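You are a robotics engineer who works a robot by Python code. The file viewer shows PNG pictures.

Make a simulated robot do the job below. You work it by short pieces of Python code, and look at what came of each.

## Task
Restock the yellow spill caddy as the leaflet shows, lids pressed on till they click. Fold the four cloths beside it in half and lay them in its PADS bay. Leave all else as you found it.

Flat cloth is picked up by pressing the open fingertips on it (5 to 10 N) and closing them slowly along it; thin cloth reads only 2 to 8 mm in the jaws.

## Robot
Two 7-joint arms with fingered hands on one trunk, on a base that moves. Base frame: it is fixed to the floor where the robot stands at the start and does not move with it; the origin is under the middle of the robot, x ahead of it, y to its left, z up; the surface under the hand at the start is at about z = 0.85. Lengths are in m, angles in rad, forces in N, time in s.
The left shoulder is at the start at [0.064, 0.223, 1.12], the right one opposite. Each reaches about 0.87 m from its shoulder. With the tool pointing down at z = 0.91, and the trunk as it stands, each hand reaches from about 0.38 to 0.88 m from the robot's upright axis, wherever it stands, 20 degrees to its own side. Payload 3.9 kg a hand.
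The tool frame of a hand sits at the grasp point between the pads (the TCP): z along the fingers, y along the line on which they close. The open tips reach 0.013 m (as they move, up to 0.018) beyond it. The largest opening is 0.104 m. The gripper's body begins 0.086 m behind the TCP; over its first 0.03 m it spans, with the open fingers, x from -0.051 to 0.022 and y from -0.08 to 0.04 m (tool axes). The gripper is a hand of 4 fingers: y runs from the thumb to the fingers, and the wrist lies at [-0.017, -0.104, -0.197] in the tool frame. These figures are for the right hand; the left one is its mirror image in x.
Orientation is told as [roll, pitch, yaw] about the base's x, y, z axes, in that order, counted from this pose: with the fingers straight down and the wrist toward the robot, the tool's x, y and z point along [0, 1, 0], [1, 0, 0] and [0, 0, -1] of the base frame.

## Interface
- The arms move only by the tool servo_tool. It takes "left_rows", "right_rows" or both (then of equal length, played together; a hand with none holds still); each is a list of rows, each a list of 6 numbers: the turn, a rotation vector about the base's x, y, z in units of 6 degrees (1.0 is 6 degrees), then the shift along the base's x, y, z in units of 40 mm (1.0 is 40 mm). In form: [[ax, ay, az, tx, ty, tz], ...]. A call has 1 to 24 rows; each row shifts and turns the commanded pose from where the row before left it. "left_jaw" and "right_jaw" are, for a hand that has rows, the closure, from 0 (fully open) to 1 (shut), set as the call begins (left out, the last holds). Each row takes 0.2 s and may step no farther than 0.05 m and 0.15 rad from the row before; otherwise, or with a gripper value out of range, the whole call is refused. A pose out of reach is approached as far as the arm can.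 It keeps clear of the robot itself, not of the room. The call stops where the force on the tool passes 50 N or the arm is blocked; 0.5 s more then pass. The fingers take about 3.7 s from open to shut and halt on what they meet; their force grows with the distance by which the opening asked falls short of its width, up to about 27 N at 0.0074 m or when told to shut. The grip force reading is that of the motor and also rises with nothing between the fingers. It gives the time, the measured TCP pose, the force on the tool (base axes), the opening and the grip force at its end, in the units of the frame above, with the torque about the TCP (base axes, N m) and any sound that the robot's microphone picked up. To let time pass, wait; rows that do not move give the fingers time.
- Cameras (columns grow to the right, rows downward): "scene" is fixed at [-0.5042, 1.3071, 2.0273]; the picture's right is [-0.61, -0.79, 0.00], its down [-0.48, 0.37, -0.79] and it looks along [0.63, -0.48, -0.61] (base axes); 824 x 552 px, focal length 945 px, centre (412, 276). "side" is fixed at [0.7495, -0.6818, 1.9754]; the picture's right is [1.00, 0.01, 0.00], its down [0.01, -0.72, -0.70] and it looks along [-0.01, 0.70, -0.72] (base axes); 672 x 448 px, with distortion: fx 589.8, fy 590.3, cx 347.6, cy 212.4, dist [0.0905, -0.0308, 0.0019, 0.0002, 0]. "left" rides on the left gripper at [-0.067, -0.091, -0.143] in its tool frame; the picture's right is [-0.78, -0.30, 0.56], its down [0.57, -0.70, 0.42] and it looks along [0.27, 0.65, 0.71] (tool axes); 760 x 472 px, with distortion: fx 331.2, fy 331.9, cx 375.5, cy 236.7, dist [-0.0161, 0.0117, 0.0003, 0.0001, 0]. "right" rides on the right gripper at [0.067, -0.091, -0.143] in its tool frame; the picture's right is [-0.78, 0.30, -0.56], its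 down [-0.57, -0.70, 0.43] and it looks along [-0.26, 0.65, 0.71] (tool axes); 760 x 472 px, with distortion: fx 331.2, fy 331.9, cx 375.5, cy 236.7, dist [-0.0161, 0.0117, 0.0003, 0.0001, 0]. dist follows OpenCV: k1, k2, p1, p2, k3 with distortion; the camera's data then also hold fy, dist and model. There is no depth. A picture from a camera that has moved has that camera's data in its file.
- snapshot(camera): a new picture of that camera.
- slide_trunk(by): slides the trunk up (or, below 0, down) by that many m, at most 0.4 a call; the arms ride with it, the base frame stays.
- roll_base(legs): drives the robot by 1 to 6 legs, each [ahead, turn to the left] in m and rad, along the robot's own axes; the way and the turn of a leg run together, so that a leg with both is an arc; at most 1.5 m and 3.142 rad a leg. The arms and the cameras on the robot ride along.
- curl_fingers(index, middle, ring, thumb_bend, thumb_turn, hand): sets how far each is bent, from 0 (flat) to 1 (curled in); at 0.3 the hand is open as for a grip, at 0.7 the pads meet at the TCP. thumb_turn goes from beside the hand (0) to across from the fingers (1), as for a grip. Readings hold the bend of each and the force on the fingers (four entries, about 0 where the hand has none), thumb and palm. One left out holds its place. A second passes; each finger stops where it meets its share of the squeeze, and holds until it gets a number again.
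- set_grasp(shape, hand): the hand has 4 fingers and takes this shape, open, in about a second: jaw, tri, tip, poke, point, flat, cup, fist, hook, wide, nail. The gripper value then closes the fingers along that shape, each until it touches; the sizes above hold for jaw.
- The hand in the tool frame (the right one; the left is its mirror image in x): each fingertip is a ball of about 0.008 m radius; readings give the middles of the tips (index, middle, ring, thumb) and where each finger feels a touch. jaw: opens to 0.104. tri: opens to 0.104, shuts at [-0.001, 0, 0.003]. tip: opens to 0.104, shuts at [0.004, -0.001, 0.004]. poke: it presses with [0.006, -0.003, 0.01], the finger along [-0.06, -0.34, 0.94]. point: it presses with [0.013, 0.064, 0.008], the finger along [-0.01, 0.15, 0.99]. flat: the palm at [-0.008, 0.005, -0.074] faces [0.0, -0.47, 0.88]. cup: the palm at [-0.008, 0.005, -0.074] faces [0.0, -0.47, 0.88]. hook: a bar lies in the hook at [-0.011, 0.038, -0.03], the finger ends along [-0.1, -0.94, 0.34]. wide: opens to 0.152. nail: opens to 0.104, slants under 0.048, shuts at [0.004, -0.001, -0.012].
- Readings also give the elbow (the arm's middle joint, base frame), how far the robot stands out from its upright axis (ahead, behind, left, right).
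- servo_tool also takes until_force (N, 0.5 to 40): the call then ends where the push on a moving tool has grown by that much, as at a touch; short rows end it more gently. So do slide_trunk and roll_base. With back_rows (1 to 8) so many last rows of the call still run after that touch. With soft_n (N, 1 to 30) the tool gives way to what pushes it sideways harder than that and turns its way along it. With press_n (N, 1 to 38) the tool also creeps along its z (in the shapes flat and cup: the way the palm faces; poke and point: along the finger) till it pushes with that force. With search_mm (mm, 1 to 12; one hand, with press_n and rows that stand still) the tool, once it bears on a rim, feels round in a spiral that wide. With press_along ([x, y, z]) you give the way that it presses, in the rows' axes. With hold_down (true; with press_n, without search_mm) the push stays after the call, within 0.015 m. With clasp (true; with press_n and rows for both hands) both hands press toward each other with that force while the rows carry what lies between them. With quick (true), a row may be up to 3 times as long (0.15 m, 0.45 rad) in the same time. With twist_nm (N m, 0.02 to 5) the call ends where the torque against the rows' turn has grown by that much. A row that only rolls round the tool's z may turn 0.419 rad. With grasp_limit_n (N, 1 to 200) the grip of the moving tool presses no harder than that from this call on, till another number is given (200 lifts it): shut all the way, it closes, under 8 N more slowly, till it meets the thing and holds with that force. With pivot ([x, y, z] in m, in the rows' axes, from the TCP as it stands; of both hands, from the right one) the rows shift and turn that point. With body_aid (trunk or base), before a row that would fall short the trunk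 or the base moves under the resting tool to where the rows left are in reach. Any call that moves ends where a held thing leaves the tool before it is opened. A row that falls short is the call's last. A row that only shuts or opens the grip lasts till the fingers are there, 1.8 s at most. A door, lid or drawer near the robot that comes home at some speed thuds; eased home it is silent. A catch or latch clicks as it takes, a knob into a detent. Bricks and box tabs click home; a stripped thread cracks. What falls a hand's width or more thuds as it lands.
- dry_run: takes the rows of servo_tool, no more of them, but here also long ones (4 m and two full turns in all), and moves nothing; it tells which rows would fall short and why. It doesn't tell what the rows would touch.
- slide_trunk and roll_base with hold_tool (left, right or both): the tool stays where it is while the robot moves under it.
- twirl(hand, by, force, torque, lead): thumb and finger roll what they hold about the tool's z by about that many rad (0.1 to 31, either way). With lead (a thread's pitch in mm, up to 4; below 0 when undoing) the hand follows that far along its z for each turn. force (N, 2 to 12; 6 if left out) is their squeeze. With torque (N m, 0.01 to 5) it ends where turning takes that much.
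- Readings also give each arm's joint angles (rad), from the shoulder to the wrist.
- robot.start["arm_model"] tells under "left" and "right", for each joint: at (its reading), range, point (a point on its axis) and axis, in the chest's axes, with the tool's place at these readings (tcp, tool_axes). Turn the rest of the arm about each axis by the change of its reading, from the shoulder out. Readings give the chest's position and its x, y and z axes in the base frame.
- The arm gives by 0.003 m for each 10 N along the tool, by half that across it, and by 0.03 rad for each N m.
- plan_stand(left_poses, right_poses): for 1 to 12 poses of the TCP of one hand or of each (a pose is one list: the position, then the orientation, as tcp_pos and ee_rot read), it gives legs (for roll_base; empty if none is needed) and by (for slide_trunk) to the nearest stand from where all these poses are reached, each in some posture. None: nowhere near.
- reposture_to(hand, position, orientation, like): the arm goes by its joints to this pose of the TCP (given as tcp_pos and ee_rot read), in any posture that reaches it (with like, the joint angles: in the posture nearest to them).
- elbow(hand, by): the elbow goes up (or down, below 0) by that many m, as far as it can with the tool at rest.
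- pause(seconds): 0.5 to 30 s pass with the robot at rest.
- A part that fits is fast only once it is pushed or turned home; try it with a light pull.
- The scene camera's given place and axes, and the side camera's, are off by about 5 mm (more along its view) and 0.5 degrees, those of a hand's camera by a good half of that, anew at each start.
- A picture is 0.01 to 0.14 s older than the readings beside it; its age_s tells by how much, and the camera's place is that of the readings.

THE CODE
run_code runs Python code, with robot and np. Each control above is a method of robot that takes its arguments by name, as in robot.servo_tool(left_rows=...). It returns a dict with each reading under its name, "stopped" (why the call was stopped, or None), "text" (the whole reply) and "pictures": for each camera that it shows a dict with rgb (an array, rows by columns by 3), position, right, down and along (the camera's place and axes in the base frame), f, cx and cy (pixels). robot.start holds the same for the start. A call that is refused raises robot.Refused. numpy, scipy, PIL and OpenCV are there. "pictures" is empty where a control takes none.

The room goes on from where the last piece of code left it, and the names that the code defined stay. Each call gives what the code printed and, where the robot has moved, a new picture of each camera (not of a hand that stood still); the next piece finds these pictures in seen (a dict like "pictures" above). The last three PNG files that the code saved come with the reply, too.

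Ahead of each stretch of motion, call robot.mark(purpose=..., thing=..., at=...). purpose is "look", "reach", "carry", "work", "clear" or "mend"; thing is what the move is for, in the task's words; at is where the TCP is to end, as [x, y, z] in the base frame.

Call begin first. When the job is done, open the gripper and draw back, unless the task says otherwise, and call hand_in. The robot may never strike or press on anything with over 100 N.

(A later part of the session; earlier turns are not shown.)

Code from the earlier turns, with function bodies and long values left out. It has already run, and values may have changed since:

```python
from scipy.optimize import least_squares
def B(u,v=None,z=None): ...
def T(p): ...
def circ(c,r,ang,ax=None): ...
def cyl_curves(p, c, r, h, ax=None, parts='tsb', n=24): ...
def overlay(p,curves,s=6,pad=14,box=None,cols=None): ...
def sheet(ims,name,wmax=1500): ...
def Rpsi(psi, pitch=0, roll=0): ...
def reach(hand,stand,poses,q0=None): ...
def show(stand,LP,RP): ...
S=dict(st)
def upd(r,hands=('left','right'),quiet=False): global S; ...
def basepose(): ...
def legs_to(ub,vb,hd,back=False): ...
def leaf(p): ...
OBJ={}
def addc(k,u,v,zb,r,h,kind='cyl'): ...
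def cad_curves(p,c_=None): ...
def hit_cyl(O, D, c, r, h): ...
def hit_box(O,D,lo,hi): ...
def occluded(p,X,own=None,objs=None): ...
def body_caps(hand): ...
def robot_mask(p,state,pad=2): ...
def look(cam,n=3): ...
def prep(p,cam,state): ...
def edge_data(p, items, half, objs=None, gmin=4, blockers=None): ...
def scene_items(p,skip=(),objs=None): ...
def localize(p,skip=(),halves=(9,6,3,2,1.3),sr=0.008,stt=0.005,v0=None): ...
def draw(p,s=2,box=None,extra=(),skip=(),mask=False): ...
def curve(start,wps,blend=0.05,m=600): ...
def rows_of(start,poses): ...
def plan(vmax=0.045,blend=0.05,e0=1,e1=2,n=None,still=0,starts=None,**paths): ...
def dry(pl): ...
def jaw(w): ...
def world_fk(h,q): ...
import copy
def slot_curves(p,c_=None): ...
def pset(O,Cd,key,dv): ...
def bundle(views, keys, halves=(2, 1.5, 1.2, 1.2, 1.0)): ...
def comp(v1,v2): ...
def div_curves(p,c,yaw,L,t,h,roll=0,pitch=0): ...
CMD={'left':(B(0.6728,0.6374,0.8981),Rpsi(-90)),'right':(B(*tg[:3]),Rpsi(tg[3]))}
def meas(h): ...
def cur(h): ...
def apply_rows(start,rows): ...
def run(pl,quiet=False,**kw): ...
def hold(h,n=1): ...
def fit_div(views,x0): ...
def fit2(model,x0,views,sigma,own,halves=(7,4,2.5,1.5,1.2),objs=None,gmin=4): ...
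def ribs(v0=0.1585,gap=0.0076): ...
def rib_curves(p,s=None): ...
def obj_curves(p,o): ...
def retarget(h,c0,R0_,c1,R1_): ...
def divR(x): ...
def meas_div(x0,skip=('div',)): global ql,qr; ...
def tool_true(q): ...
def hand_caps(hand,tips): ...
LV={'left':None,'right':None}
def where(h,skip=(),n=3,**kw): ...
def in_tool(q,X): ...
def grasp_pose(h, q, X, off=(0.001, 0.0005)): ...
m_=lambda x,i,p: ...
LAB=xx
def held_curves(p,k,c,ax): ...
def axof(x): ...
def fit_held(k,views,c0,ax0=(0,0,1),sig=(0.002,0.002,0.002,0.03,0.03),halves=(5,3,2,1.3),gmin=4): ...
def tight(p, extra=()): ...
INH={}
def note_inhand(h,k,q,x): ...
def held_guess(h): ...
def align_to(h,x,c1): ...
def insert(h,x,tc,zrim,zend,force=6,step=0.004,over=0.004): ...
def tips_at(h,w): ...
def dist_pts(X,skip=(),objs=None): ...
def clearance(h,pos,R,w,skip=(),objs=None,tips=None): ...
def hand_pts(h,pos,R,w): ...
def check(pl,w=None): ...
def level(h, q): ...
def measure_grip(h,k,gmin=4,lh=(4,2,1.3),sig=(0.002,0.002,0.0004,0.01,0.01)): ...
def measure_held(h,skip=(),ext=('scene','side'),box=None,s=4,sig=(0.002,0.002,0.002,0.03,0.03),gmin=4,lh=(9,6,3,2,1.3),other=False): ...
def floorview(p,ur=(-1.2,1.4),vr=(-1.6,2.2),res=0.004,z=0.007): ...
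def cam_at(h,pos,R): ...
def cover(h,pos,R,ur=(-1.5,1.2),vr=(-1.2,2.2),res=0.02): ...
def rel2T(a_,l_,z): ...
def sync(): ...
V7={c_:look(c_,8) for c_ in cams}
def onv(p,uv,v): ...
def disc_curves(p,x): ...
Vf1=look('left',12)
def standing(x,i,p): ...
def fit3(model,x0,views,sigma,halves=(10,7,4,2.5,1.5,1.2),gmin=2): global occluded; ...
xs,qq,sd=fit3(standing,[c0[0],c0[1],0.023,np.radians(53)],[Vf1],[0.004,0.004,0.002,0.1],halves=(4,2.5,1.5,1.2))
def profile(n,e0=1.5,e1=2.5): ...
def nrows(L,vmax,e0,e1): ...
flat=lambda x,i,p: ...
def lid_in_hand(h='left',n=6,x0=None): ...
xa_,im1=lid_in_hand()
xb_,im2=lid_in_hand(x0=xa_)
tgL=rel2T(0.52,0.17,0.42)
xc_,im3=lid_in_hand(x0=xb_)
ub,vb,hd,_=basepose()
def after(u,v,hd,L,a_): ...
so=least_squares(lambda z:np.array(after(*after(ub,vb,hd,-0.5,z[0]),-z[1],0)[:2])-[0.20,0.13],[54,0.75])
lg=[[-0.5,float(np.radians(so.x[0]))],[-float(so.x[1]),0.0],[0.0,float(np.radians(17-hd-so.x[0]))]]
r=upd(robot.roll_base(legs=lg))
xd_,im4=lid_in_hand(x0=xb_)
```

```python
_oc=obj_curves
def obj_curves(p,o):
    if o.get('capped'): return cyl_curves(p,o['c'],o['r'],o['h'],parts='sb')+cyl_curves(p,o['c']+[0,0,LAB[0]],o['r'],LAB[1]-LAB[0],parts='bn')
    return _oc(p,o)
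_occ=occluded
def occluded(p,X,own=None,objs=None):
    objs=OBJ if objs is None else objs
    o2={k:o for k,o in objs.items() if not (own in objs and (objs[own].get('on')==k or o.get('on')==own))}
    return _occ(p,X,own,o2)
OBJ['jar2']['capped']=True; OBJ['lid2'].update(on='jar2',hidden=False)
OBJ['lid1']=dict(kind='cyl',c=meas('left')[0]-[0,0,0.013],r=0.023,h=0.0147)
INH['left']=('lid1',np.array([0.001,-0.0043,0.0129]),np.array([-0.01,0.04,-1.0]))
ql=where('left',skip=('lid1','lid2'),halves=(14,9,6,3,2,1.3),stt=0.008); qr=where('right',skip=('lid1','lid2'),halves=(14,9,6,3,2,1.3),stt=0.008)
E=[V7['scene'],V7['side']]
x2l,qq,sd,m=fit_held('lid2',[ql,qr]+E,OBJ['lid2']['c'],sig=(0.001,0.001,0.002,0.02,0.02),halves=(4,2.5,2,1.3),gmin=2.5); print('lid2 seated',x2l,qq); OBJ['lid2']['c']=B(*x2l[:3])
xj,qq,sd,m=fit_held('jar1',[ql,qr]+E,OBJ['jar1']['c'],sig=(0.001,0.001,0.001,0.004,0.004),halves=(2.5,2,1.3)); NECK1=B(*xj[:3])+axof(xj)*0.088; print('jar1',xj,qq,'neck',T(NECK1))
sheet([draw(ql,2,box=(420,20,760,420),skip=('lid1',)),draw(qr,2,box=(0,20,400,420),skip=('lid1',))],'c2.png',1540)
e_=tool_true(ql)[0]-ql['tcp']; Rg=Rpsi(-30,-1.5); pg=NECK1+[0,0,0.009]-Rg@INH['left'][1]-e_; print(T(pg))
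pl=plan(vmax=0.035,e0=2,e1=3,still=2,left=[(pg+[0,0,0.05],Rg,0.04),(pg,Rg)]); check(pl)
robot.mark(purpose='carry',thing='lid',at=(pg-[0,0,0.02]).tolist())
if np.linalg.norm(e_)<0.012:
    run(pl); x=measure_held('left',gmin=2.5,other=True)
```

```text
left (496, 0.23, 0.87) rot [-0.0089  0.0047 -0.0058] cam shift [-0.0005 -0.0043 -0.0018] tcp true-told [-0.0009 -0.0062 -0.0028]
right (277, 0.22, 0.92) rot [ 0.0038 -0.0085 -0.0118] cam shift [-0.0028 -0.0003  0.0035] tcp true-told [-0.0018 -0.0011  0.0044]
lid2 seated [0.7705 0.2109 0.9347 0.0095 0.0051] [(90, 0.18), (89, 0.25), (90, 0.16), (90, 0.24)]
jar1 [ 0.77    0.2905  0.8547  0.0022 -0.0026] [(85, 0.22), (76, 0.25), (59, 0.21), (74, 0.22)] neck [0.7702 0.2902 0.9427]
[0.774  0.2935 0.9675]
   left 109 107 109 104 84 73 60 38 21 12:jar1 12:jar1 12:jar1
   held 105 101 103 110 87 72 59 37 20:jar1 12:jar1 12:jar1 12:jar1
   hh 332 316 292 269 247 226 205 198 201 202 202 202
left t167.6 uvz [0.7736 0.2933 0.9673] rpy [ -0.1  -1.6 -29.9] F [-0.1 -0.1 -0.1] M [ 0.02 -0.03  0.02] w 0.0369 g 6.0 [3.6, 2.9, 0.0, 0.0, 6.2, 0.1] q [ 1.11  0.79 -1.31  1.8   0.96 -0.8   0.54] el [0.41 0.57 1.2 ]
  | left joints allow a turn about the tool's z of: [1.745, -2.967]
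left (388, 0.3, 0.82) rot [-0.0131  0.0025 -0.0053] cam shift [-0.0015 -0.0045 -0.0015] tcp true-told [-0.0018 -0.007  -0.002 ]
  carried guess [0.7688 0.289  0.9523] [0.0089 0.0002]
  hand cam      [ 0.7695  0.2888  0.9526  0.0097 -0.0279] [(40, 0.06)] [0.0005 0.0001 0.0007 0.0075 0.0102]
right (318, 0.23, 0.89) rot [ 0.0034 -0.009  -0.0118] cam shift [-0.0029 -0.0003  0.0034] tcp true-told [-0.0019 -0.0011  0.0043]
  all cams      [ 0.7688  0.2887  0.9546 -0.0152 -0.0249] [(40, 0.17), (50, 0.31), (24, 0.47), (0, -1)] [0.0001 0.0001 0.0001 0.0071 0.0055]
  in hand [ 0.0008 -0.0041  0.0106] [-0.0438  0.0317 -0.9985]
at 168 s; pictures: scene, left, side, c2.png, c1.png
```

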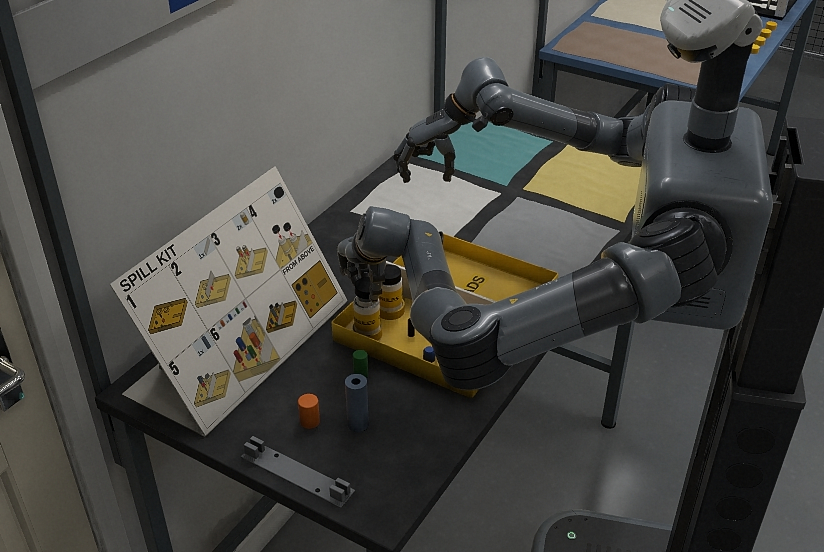

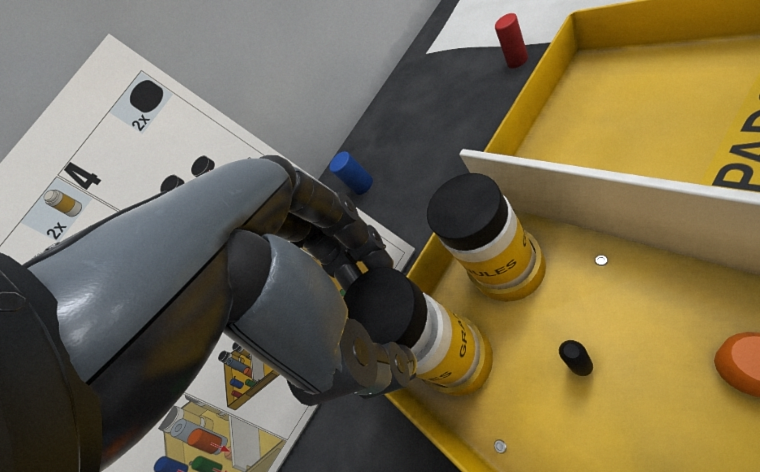

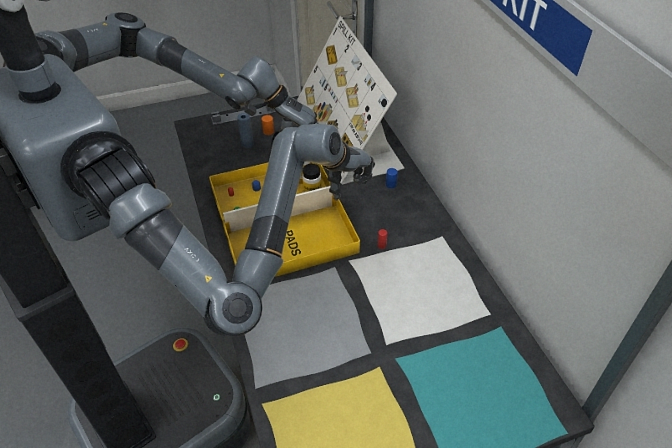

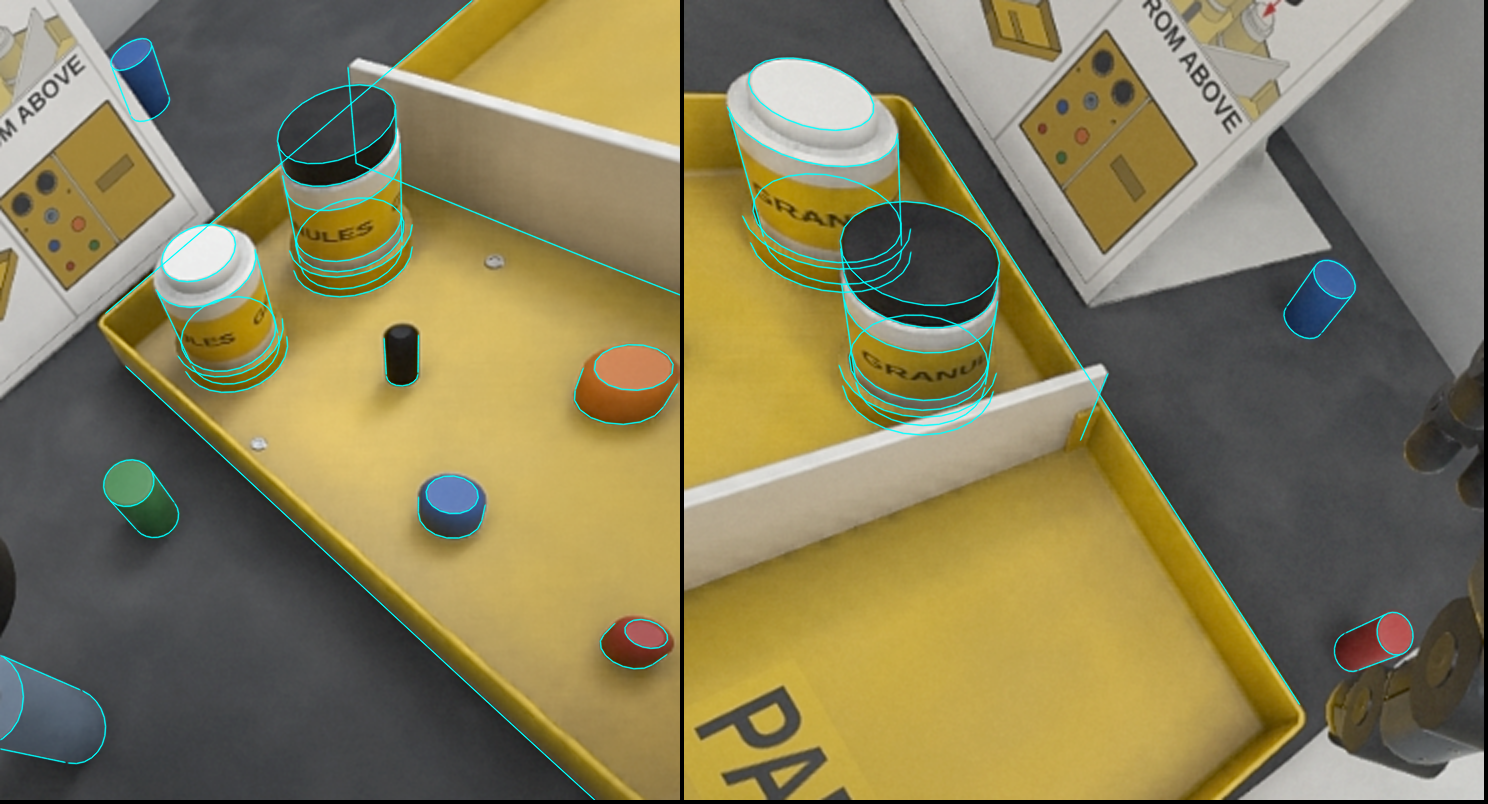

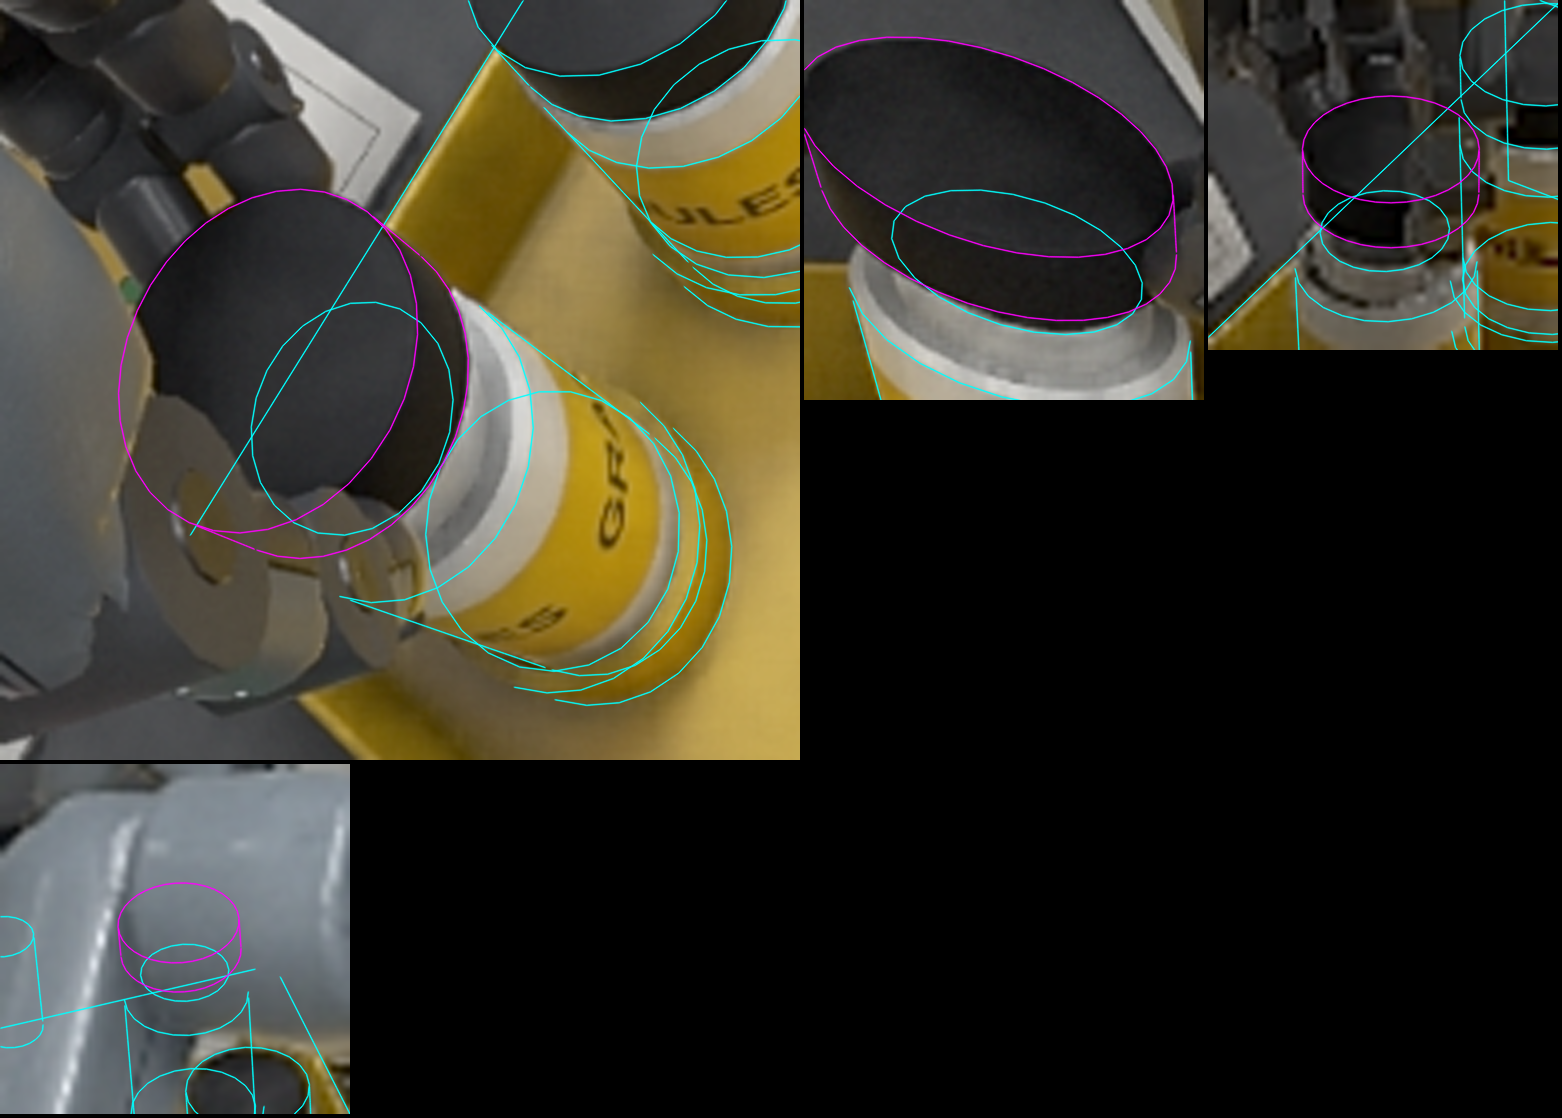

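```python
axs_=-B(np.cos(xs[3]),np.sin(xs[3]),0); face=B(*xs[:3])+axs_*0.00735
cv=[circ(face-axs_*d_,0.0178,np.linspace(0,2*np.pi,40),axs_) for d_ in (0,0.008,0.011)]
pp=dict(Vf1); pp['_g']=255*np.clip(Vf1['rgb']/40.,0,1)**0.8
sheet([overlay(pp,[],s=9,box=(380,252,448,318)),overlay(pp,cv,s=9,box=(380,252,448,318),cols=[(0,255,255),(255,0,255),(255,255,0)])],'c2.png')
xx=x.copy(); xx[3:]=[-0.005,-0.022]
robot.mark(purpose='work',thing='lid',at=B(0.775,0.295,0.947).tolist())
t1=align_to('left',xx,np.r_[NECK1[:2],0.9427+0.004])
mid=(t1[0]+[0,0,0.004],t1[1])
pl={'left_rows':rows_of(CMD['left'],[mid,t1]+[(t1[0]-[0,0,d_],t1[1]) for d_ in np.arange(0.002,0.0181,0.002)])}
z0=t1[0][2]; r=run(pl,until_force=4); print('lid bottom about',0.9467+meas('left')[0][2]-z0, S['left_fingertips'])
x=measure_held('left',gmin=2.5,other=True,ext=('scene',),lh=(4,2,1.3))
```

```text
STOPPED: stopped in row 11 (left hand): the force on the tool changed by as much as was asked; the commanded pose now lies on the row's line, as far along as the tool got
left t170.3 uvz [0.7754 0.295  0.9477] rpy [ -1.2  -1.9 -29.9] F [-0.   0.8  1.2] M [ 0.01 -0.03  0.01] w 0.0372 g 6.5 [3.8, 2.8, 0.0, 0.0, 6.6, 0.0] q [ 1.08  0.78 -1.31  1.76  0.96 -0.76  0.52] el [0.41 0.57 1.2 ]
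  | left joints allow a turn about the tool's z of: [1.745, -2.793]
  | stopped in row 11 (left hand): the force on the tool changed by as much as was asked; the commanded pose now lies on the row's line, as far along as the tool got
  (left: aim taken from the reading; it differed by [-0.     -0.0004  0.0063])
lid bottom about 0.9349538476634021 [[-0.0089, 0.0225, 0.0043], [0.0113, 0.0231, 0.0037], [0.0296, -0.0053, -0.0634], [0.0001, -0.0318, 0.0027]]
left (364, 0.29, 0.78) rot [-0.0137  0.0025 -0.0051] cam shift [-0.0013 -0.0045 -0.0013] tcp true-told [-0.0016 -0.0071 -0.0017]
  carried guess [0.7708 0.2901 0.9352] [-0.0101 -0.0054]
  hand cam      [0.7699 0.2895 0.934  0.046  0.004 ] [(18, 0.11)] [0.0019 0.0004 0.002  0.0222 0.0175]
right (308, 0.23, 0.88) rot [ 0.0037 -0.0088 -0.0119] cam shift [-0.003  -0.0003  0.0034] tcp true-told [-0.0019 -0.0011  0.0043]
  all cams      [ 0.7699  0.2897  0.9359  0.0008 -0.0042] [(19, 0.11), (25, 0.17), (16, 0.22)] [0.0001 0.0001 0.0001 0.0059 0.006 ]
  in hand [-0.     -0.0046  0.0099] [-0.0373  0.0405 -0.9985]
at 170 s; pictures: scene, left, side, c2.png, c1.png
```

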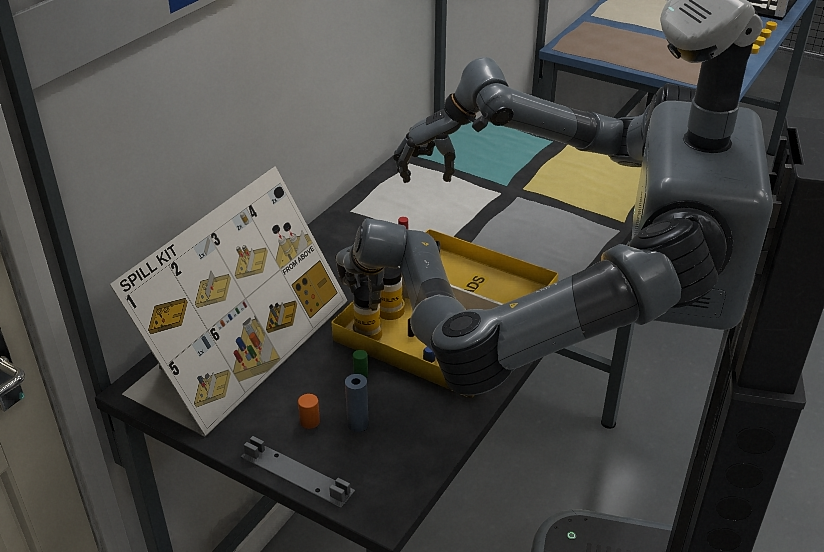

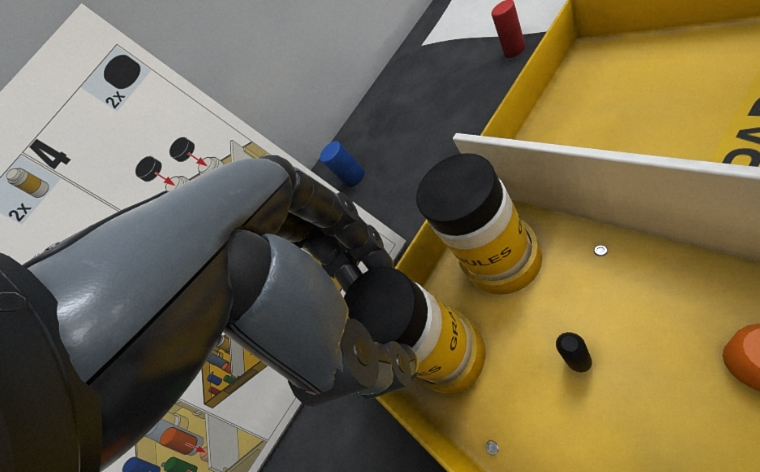

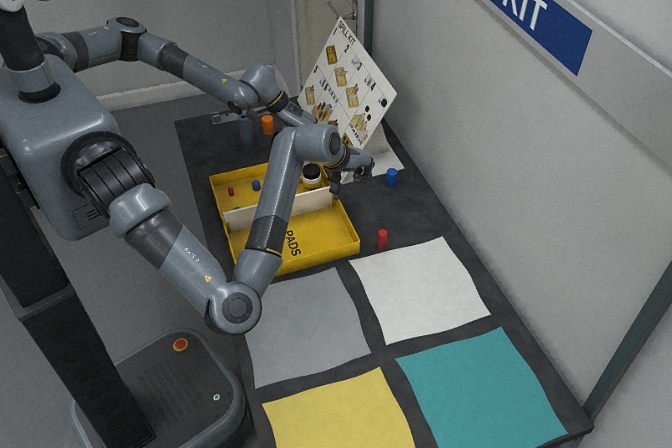

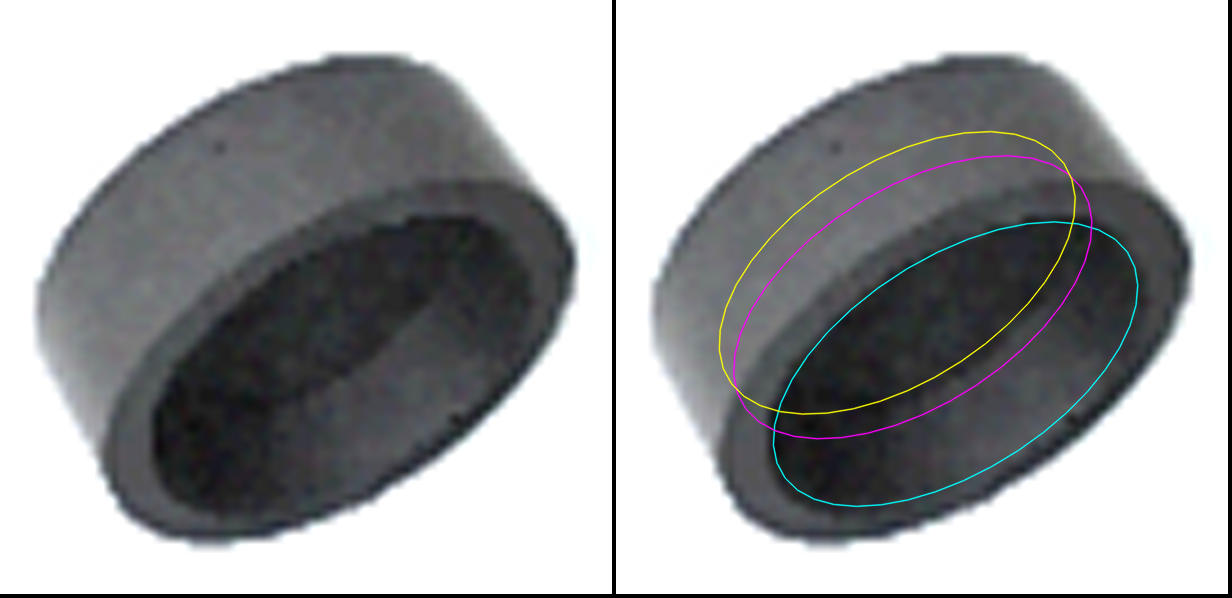

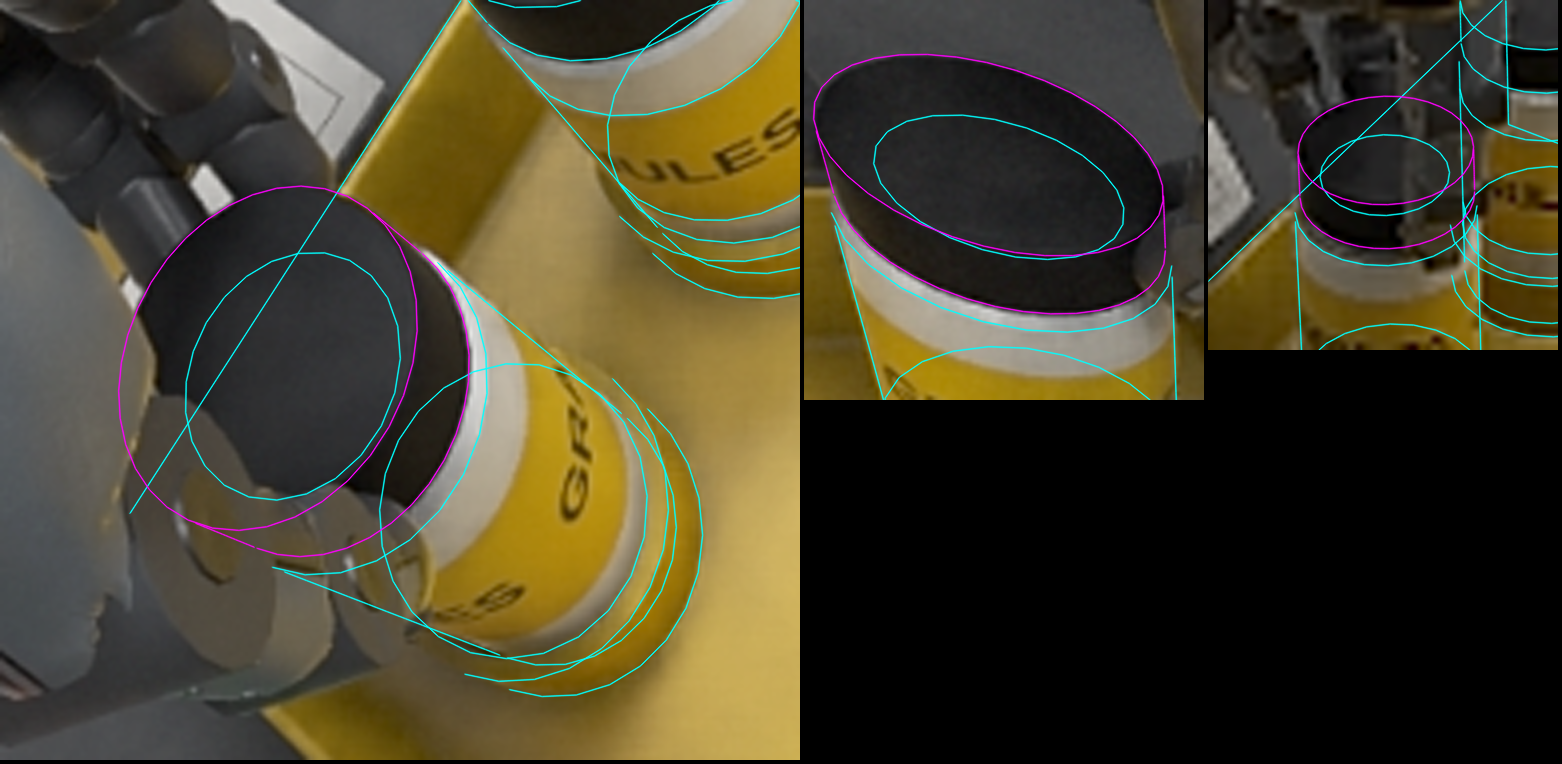

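```python
r=run(hold('left',9),press_n=28,press_along=[0,0,-1],grasp_limit_n=18,left_jaw=1.0); print(S['left_fingertips'])
x=measure_held('left',gmin=2.5,other=True,ext=('scene',),lh=(4,2,1.3))
```

```text
left t172.3 uvz [0.7758 0.2946 0.9406] rpy [ -0.7  -2.6 -30. ] F [-2.1  4.2 26.9] M [0.16 0.12 0.04] w 0.0369 g 17.5 [9.6, 9.0, 0.0, 0.0, 23.5, 0.0] q [ 1.06  0.76 -1.32  1.74  0.93 -0.74  0.51] el [0.41 0.57 1.19]
  | left joints allow a turn about the tool's z of: [1.571, -2.793]
  | heard: snap
  (left: aim taken from the reading; it differed by [ 0.0004 -0.0004 -0.0071])
[[-0.0089, 0.0218, 0.0026], [0.0108, 0.0208, 0.004], [0.0296, -0.0053, -0.0634], [0.0022, -0.0317, 0.0017]]
left (350, 0.3, 0.77) rot [-0.0137  0.0015 -0.005 ] cam shift [-0.0015 -0.0047 -0.0014] tcp true-told [-0.0016 -0.0072 -0.0017]
  carried guess [0.7705 0.2893 0.9288] [-0.0151 -0.0058]
  hand cam      [ 0.7706  0.2893  0.9289 -0.0152 -0.0059] [(1, 0.0)] [0.0015 0.0019 0.0014 0.0299 0.03  ]
right (304, 0.22, 0.89) rot [ 0.0025 -0.0091 -0.0122] cam shift [-0.0031  0.0002  0.0033] tcp true-told [-0.002  -0.0008  0.0043]
  all cams      [ 0.7701  0.2895  0.9315  0.0307 -0.0972] [(3, 0.13), (8, 0.11), (8, 0.25)] [0.0004 0.0004 0.0004 0.0149 0.022 ]
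  in hand [-0.     -0.0049  0.0072] [-0.0923  0.1254 -0.9878]
at 172 s; pictures: scene, left, side, c1.png
```

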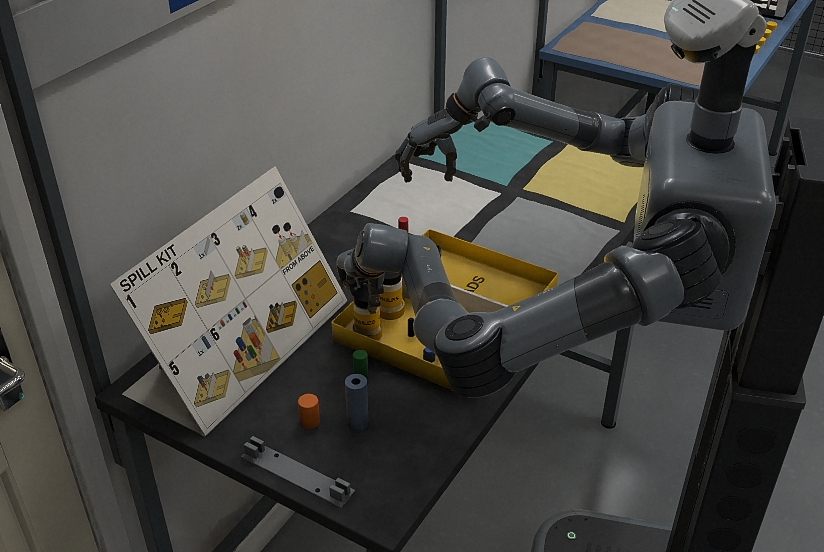

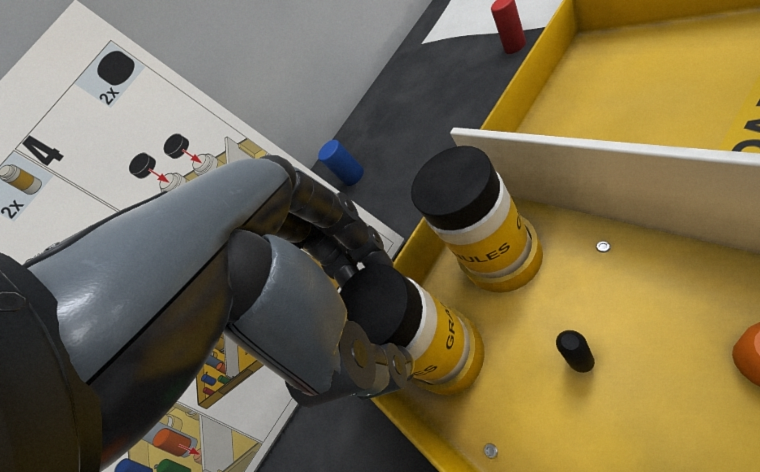

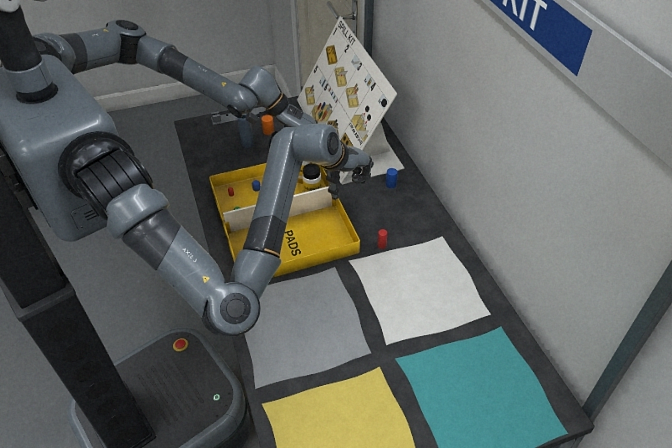

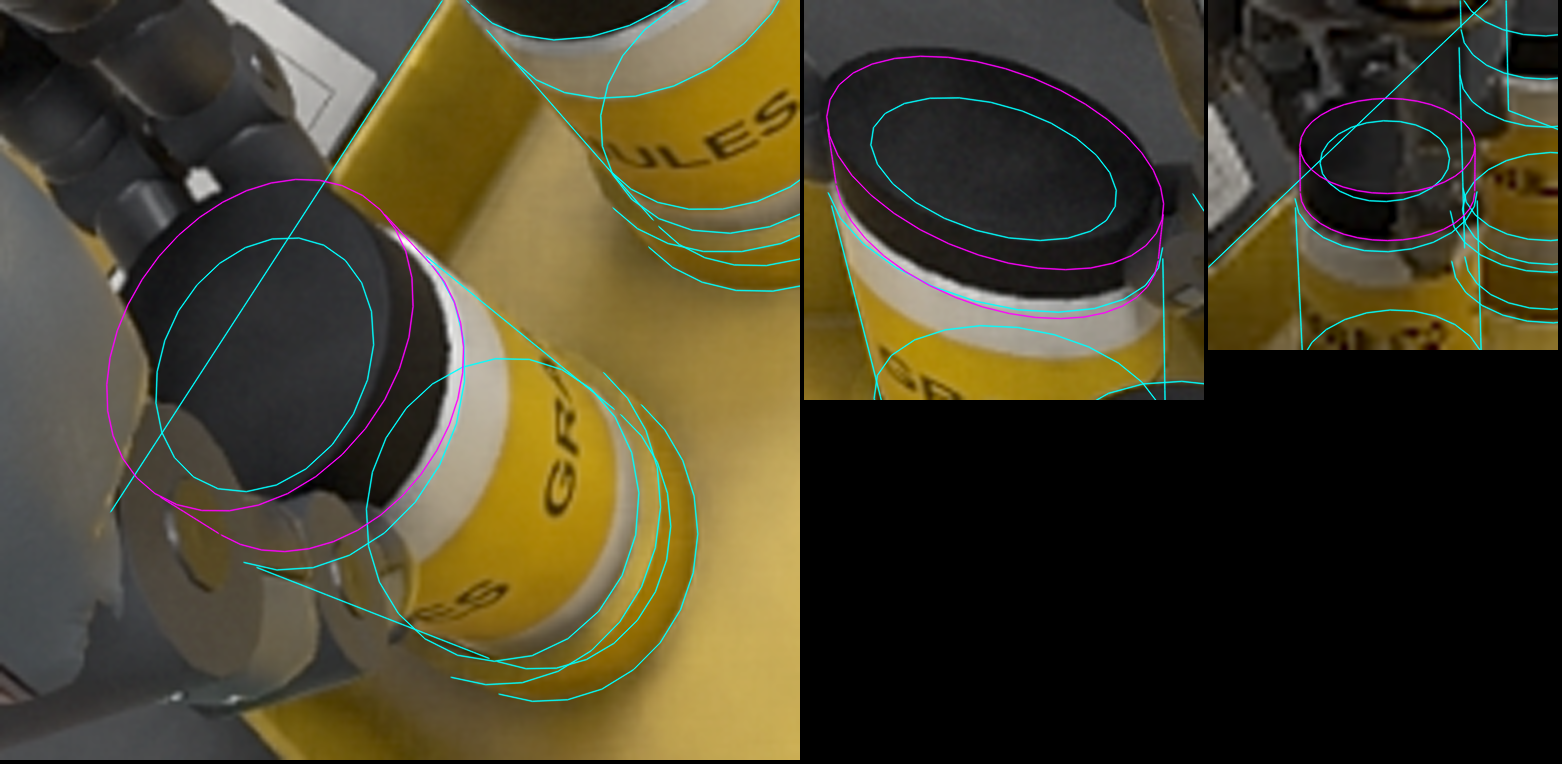

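```python
robot.mark(purpose='clear',thing='lid',at=B(0.775,0.295,1.01).tolist())
run({'left_rows':[[0,0,0,0,0,0.2],[0,0,0,0,0,0.2],[0,0,0,0,0,0.1],[0]*6]},left_jaw=jaw(0.062)); CMD['left']=meas('left')
del INH['left']; OBJ['jar1']['capped']=True; OBJ['lid1'].update(on='jar1',c=np.r_[NECK1[:2],0.9347])
fut=copy.deepcopy(OBJ); ZS=0.8546
print('roll')
for ps in (-120,-105,-90,-75,-60,-30,0): print(ps,'pick',clearance('left',OBJ['roll']['c']+[0,0,0.083],Rpsi(ps),0.056,('roll',)),'place',clearance('left',np.r_[OBJ['bkP']['c'][:2],ZS+0.083],Rpsi(ps),0.05,('roll',)))
fut['roll']['c']=np.r_[OBJ['bkP']['c'][:2],ZS]
for k in ('or','bl','gr','rd'): fut[k+'S']['c']=np.r_[OBJ[k+'P']['c'][:2],ZS]
for k,h,pss in [('or','left',(-100,-75,-60,-45,-30,-15,0)),('gr','left',(-90,-75,-60,-45,-30,-15,0)),('bl','right',(0,15,30,45,60,90)),('rd','right',(0,15,30,45,60,90))]:
    print(k,h); w=2*OBJ[k+'S']['r']
    for ps in pss:
        P_=(*T(fut[k+'S']['c'])[:2],0.895,ps); e,m,j,el,q=reach(h,basepose(),[P_])[0]
        print('  ',ps,'pick',clearance(h,OBJ[k+'S']['c']+[0,0,0.04],Rpsi(ps),w+0.018,(k+'S','roll')),'place',clearance(h,fut[k+'S']['c']+[0,0,0.04],Rpsi(ps),w+0.01,(k+'S',k+'P'),fut),'ik %.2f'%(m if e<0.002 else -1))
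```

```text
left t173.6 uvz [0.7756 0.2944 0.9436] rpy [ -1.2  -1.9 -30. ] F [-0.1 -0.1  0.1] M [ 0.02 -0.03  0.01] w 0.0588 g 0.1 [0.1, 0.0, 0.0, 0.0, 0.0, 0.0] q [ 1.07  0.77 -1.31  1.75  0.95 -0.75  0.51] el [0.41 0.57 1.19]
  | left joints allow a turn about the tool's z of: [1.745, -2.793]
  (left: aim taken from the reading; it differed by [-0.0002 -0.0002 -0.017 ])
roll
-120 pick (41, 'orS') place (19, 'lid1')
-105 pick (48, 'orS') place (22, 'lid2')
-90 pick (56, 'orS') place (18, 'lid2')
-75 pick (64, 'orS') place (18, 'lid2')
-60 pick (60, 'orS') place (10, 'lid2')
-30 pick (43, 'orS') place (9, 'lid2')
0 pick (34, 'orS') place (9, 'lid1')
or left
   -100 pick (76, 'grS') place (-5, 'div') ik 0.53
   -75 pick (76, 'grS') place (-5, 'div') ik 0.57
   -60 pick (80, 'grS') place (-3, 'div') ik 0.51
   -45 pick (87, 'grS') place (2, 'div') ik 0.46
   -30 pick (89, 'leaflet') place (3, 'roll') ik 0.46
   -15 pick (88, 'leaflet') place (2, 'roll') ik 0.48
   0 pick (90, 'leaflet') place (6, 'roll') ik 0.53
gr left
   -90 pick (4, 'wall') place (-2, 'div') ik 0.40
   -75 pick (3, 'wall') place (-3, 'div') ik 0.33
   -60 pick (4, 'wall') place (-1, 'div') ik 0.28
   -45 pick (8, 'wall') place (3, 'div') ik 0.25
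   -30 pick (13, 'wall') place (8, 'orS') ik 0.26
   -15 pick (21, 'wall') place (5, 'wall') ik 0.29
   0 pick (31, 'wall') place (4, 'wall') ik 0.35
bl right
   0 pick (23, 'leaflet') place (6, 'roll') ik 0.35
   15 pick (32, 'leaflet') place (2, 'roll') ik 0.47
   30 pick (37, 'leaflet') place (3, 'roll') ik 0.54
   45 pick (40, 'leaflet') place (8, 'wall') ik 0.48
   60 pick (40, 'leaflet') place (4, 'wall') ik 0.46
   90 pick (32, 'leaflet') place (5, 'wall') ik 0.50
rd right
   0 pick (18, 'wall') place (6, 'wall') ik 0.33
   15 pick (19, 'wall') place (7, 'wall') ik 0.44
   30 pick (24, 'wall') place (9, 'wall') ik 0.45
   45 pick (32, 'wall') place (10, 'wall') ik 0.38
   60 pick (40, 'wall') place (7, 'wall') ik 0.34
   90 pick (42, 'wall') place (7, 'wall') ik 0.34
at 174 s; pictures: scene, right, left, side
```

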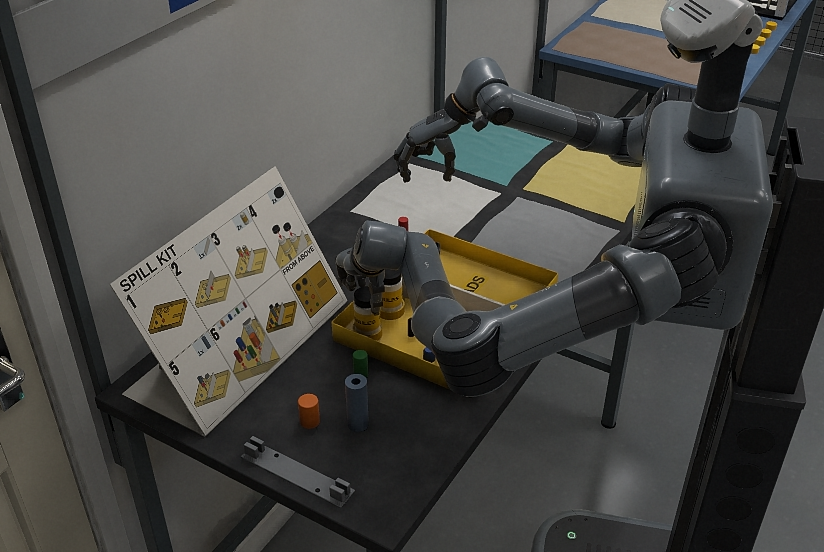

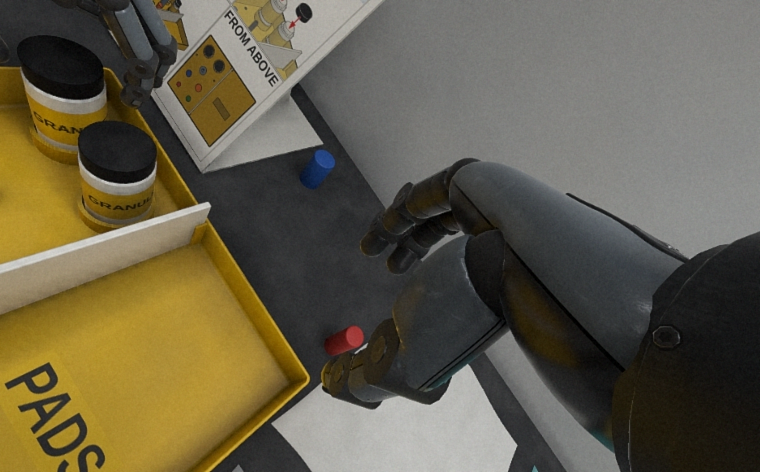

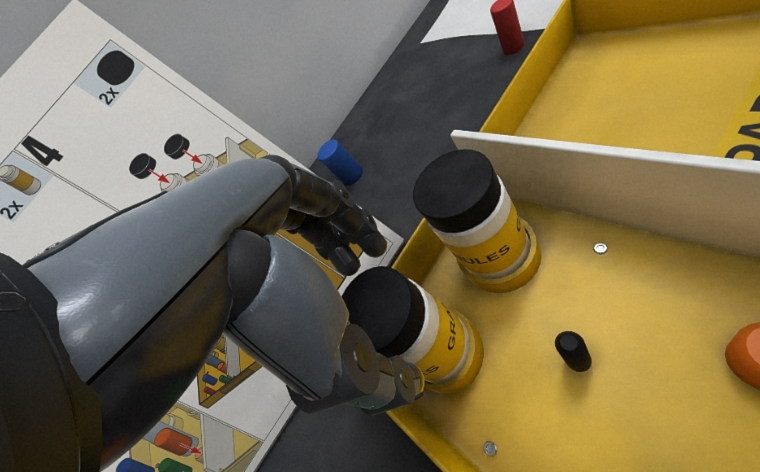

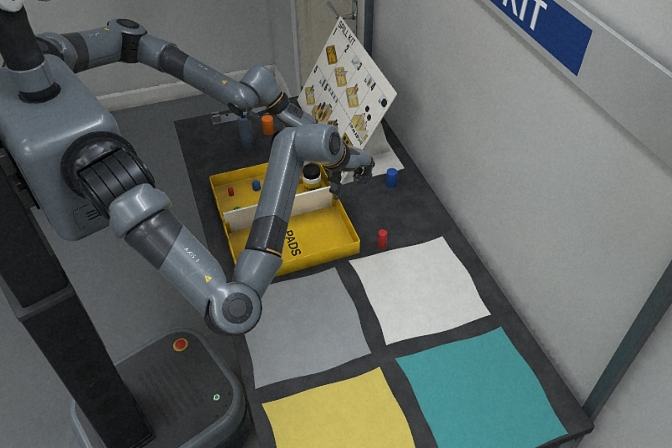

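```python
pL=CMD['left'][0]
pl=plan(vmax=0.04,e0=1,e1=3,still=1,left=[(pL+[0,0,0.07],None,0.035),(B(0.658,0.497,1.015),Rpsi(-75),0.02),(B(0.658,0.497,0.99),Rpsi(-75))],
        right=[(B(0.96,0.13,1.03),Rpsi(42),0.07),(B(0.9905,0.181,0.945),Rpsi(45))])
check(pl,w={'left':0.058,'right':0.05}); r=dry(pl)
if 'every row is in reach' in r['text']:
    robot.mark(purpose='reach',thing='roll',at=B(0.658,0.497,0.93).tolist())
    run(pl,left_jaw=jaw(0.056),right_jaw=jaw(0.048))
    ql=where('left',v0=LV['left']['v']); qr=where('right',v0=LV['right']['v']*0.6)
    E=[look('scene',4),look('side',4)]
    for k in ('lid1','lid2'):
        xq,qq,sd,m=fit_held(k,[ql]+E,OBJ[k]['c'],sig=(0.001,0.001,0.002,0.02,0.02),halves=(3,2.5,2,1.3),gmin=2.5); print(k,xq,qq); OBJ[k]['c']=B(*xq[:3])
    print(in_tool(ql,OBJ['roll']['c']+[0,0,0.08]),in_tool(qr,OBJ['blS']['c']+[0,0,0.04]))
    sheet([draw(ql,2,box=(220,0,620,440)),draw(qr,2,box=(0,0,440,440))],'c1.png',1700)
```

```text
left 5:lid1 39 53 53 65 65 53 53 55 39 30 30
   right 143 139 137 110 84 58 41 29 23 23 23 23
   hh 197 180 198 218 238 261 283 302 317 322 321 321
DRY {'left_rows': 12, 'right_rows': 12} every row is in reach
left fingertips at the last pose, as now bent (base frame): [[0.453, 0.661, 0.986], [0.47, 0.673, 0.987], [0.459, 0.721, 1.046], [0.416, 0.732, 0.987]]
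right fingertips at the last pose, as now bent (base frame): [[0.87, 0.559, 0.941], [0.889, 0.55, 0.941], [0.887, 0.5, 0.999], [0.846, 0.483, 0.942]]
left t176.2 uvz [0.6583 0.498  0.9901] rpy [  0.   -0.2 -75.1] F [0.  0.1 0. ] M [0. 0. 0.] w 0.0561 g 0.0 [0.0, 0.1, 0.0, 0.1, 0.1, 0.0] q [ 0.98  1.25 -1.02  1.73  2.06 -1.15 -1.11] el [0.3  0.64 1.25]
right t176.2 uvz [0.9915 0.1803 0.945 ] rpy [ 0.1  0.2 45. ] F [ 0.1 -0.  -0.3] M [0.02 0.   0.01] w 0.0474 g 0.1 [0.1, 0.0, 0.0, 0.0, 0.1, 0.0] q [ 0.89  0.51 -0.54  1.03  0.89 -1.03 -0.09] el [ 0.62 -0.06  1.13]
  | left joints allow a turn about the tool's z of: [2.269, -3.491]
  | right joints allow a turn about the tool's z of: [1.571, -0.524]
left (580, 0.2, 0.82) rot [-0.0108 -0.0024 -0.0013] cam shift [-0.0008 -0.0041 -0.0031] tcp true-told [-0.0005 -0.0058 -0.0021]
right (50, 0.23, 0.9) rot [ 0.0095 -0.0085 -0.0001] cam shift [-0.0034 -0.0007 -0.0018] tcp true-told [-0.0022  0.0007 -0.0007]
lid1 [ 0.7702  0.2902  0.9346 -0.0076  0.0082] [(31, 0.13), (0, -1), (32, 0.09)]
lid2 [ 0.7712  0.2103  0.9344 -0.0118 -0.0077] [(90, 0.18), (71, 0.18), (0, -1)]
[-0.001  -0.0002  0.0575] [ 0.0001 -0.0011  0.0538]
at 176 s; pictures: scene, right, left, side, c1.png
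```

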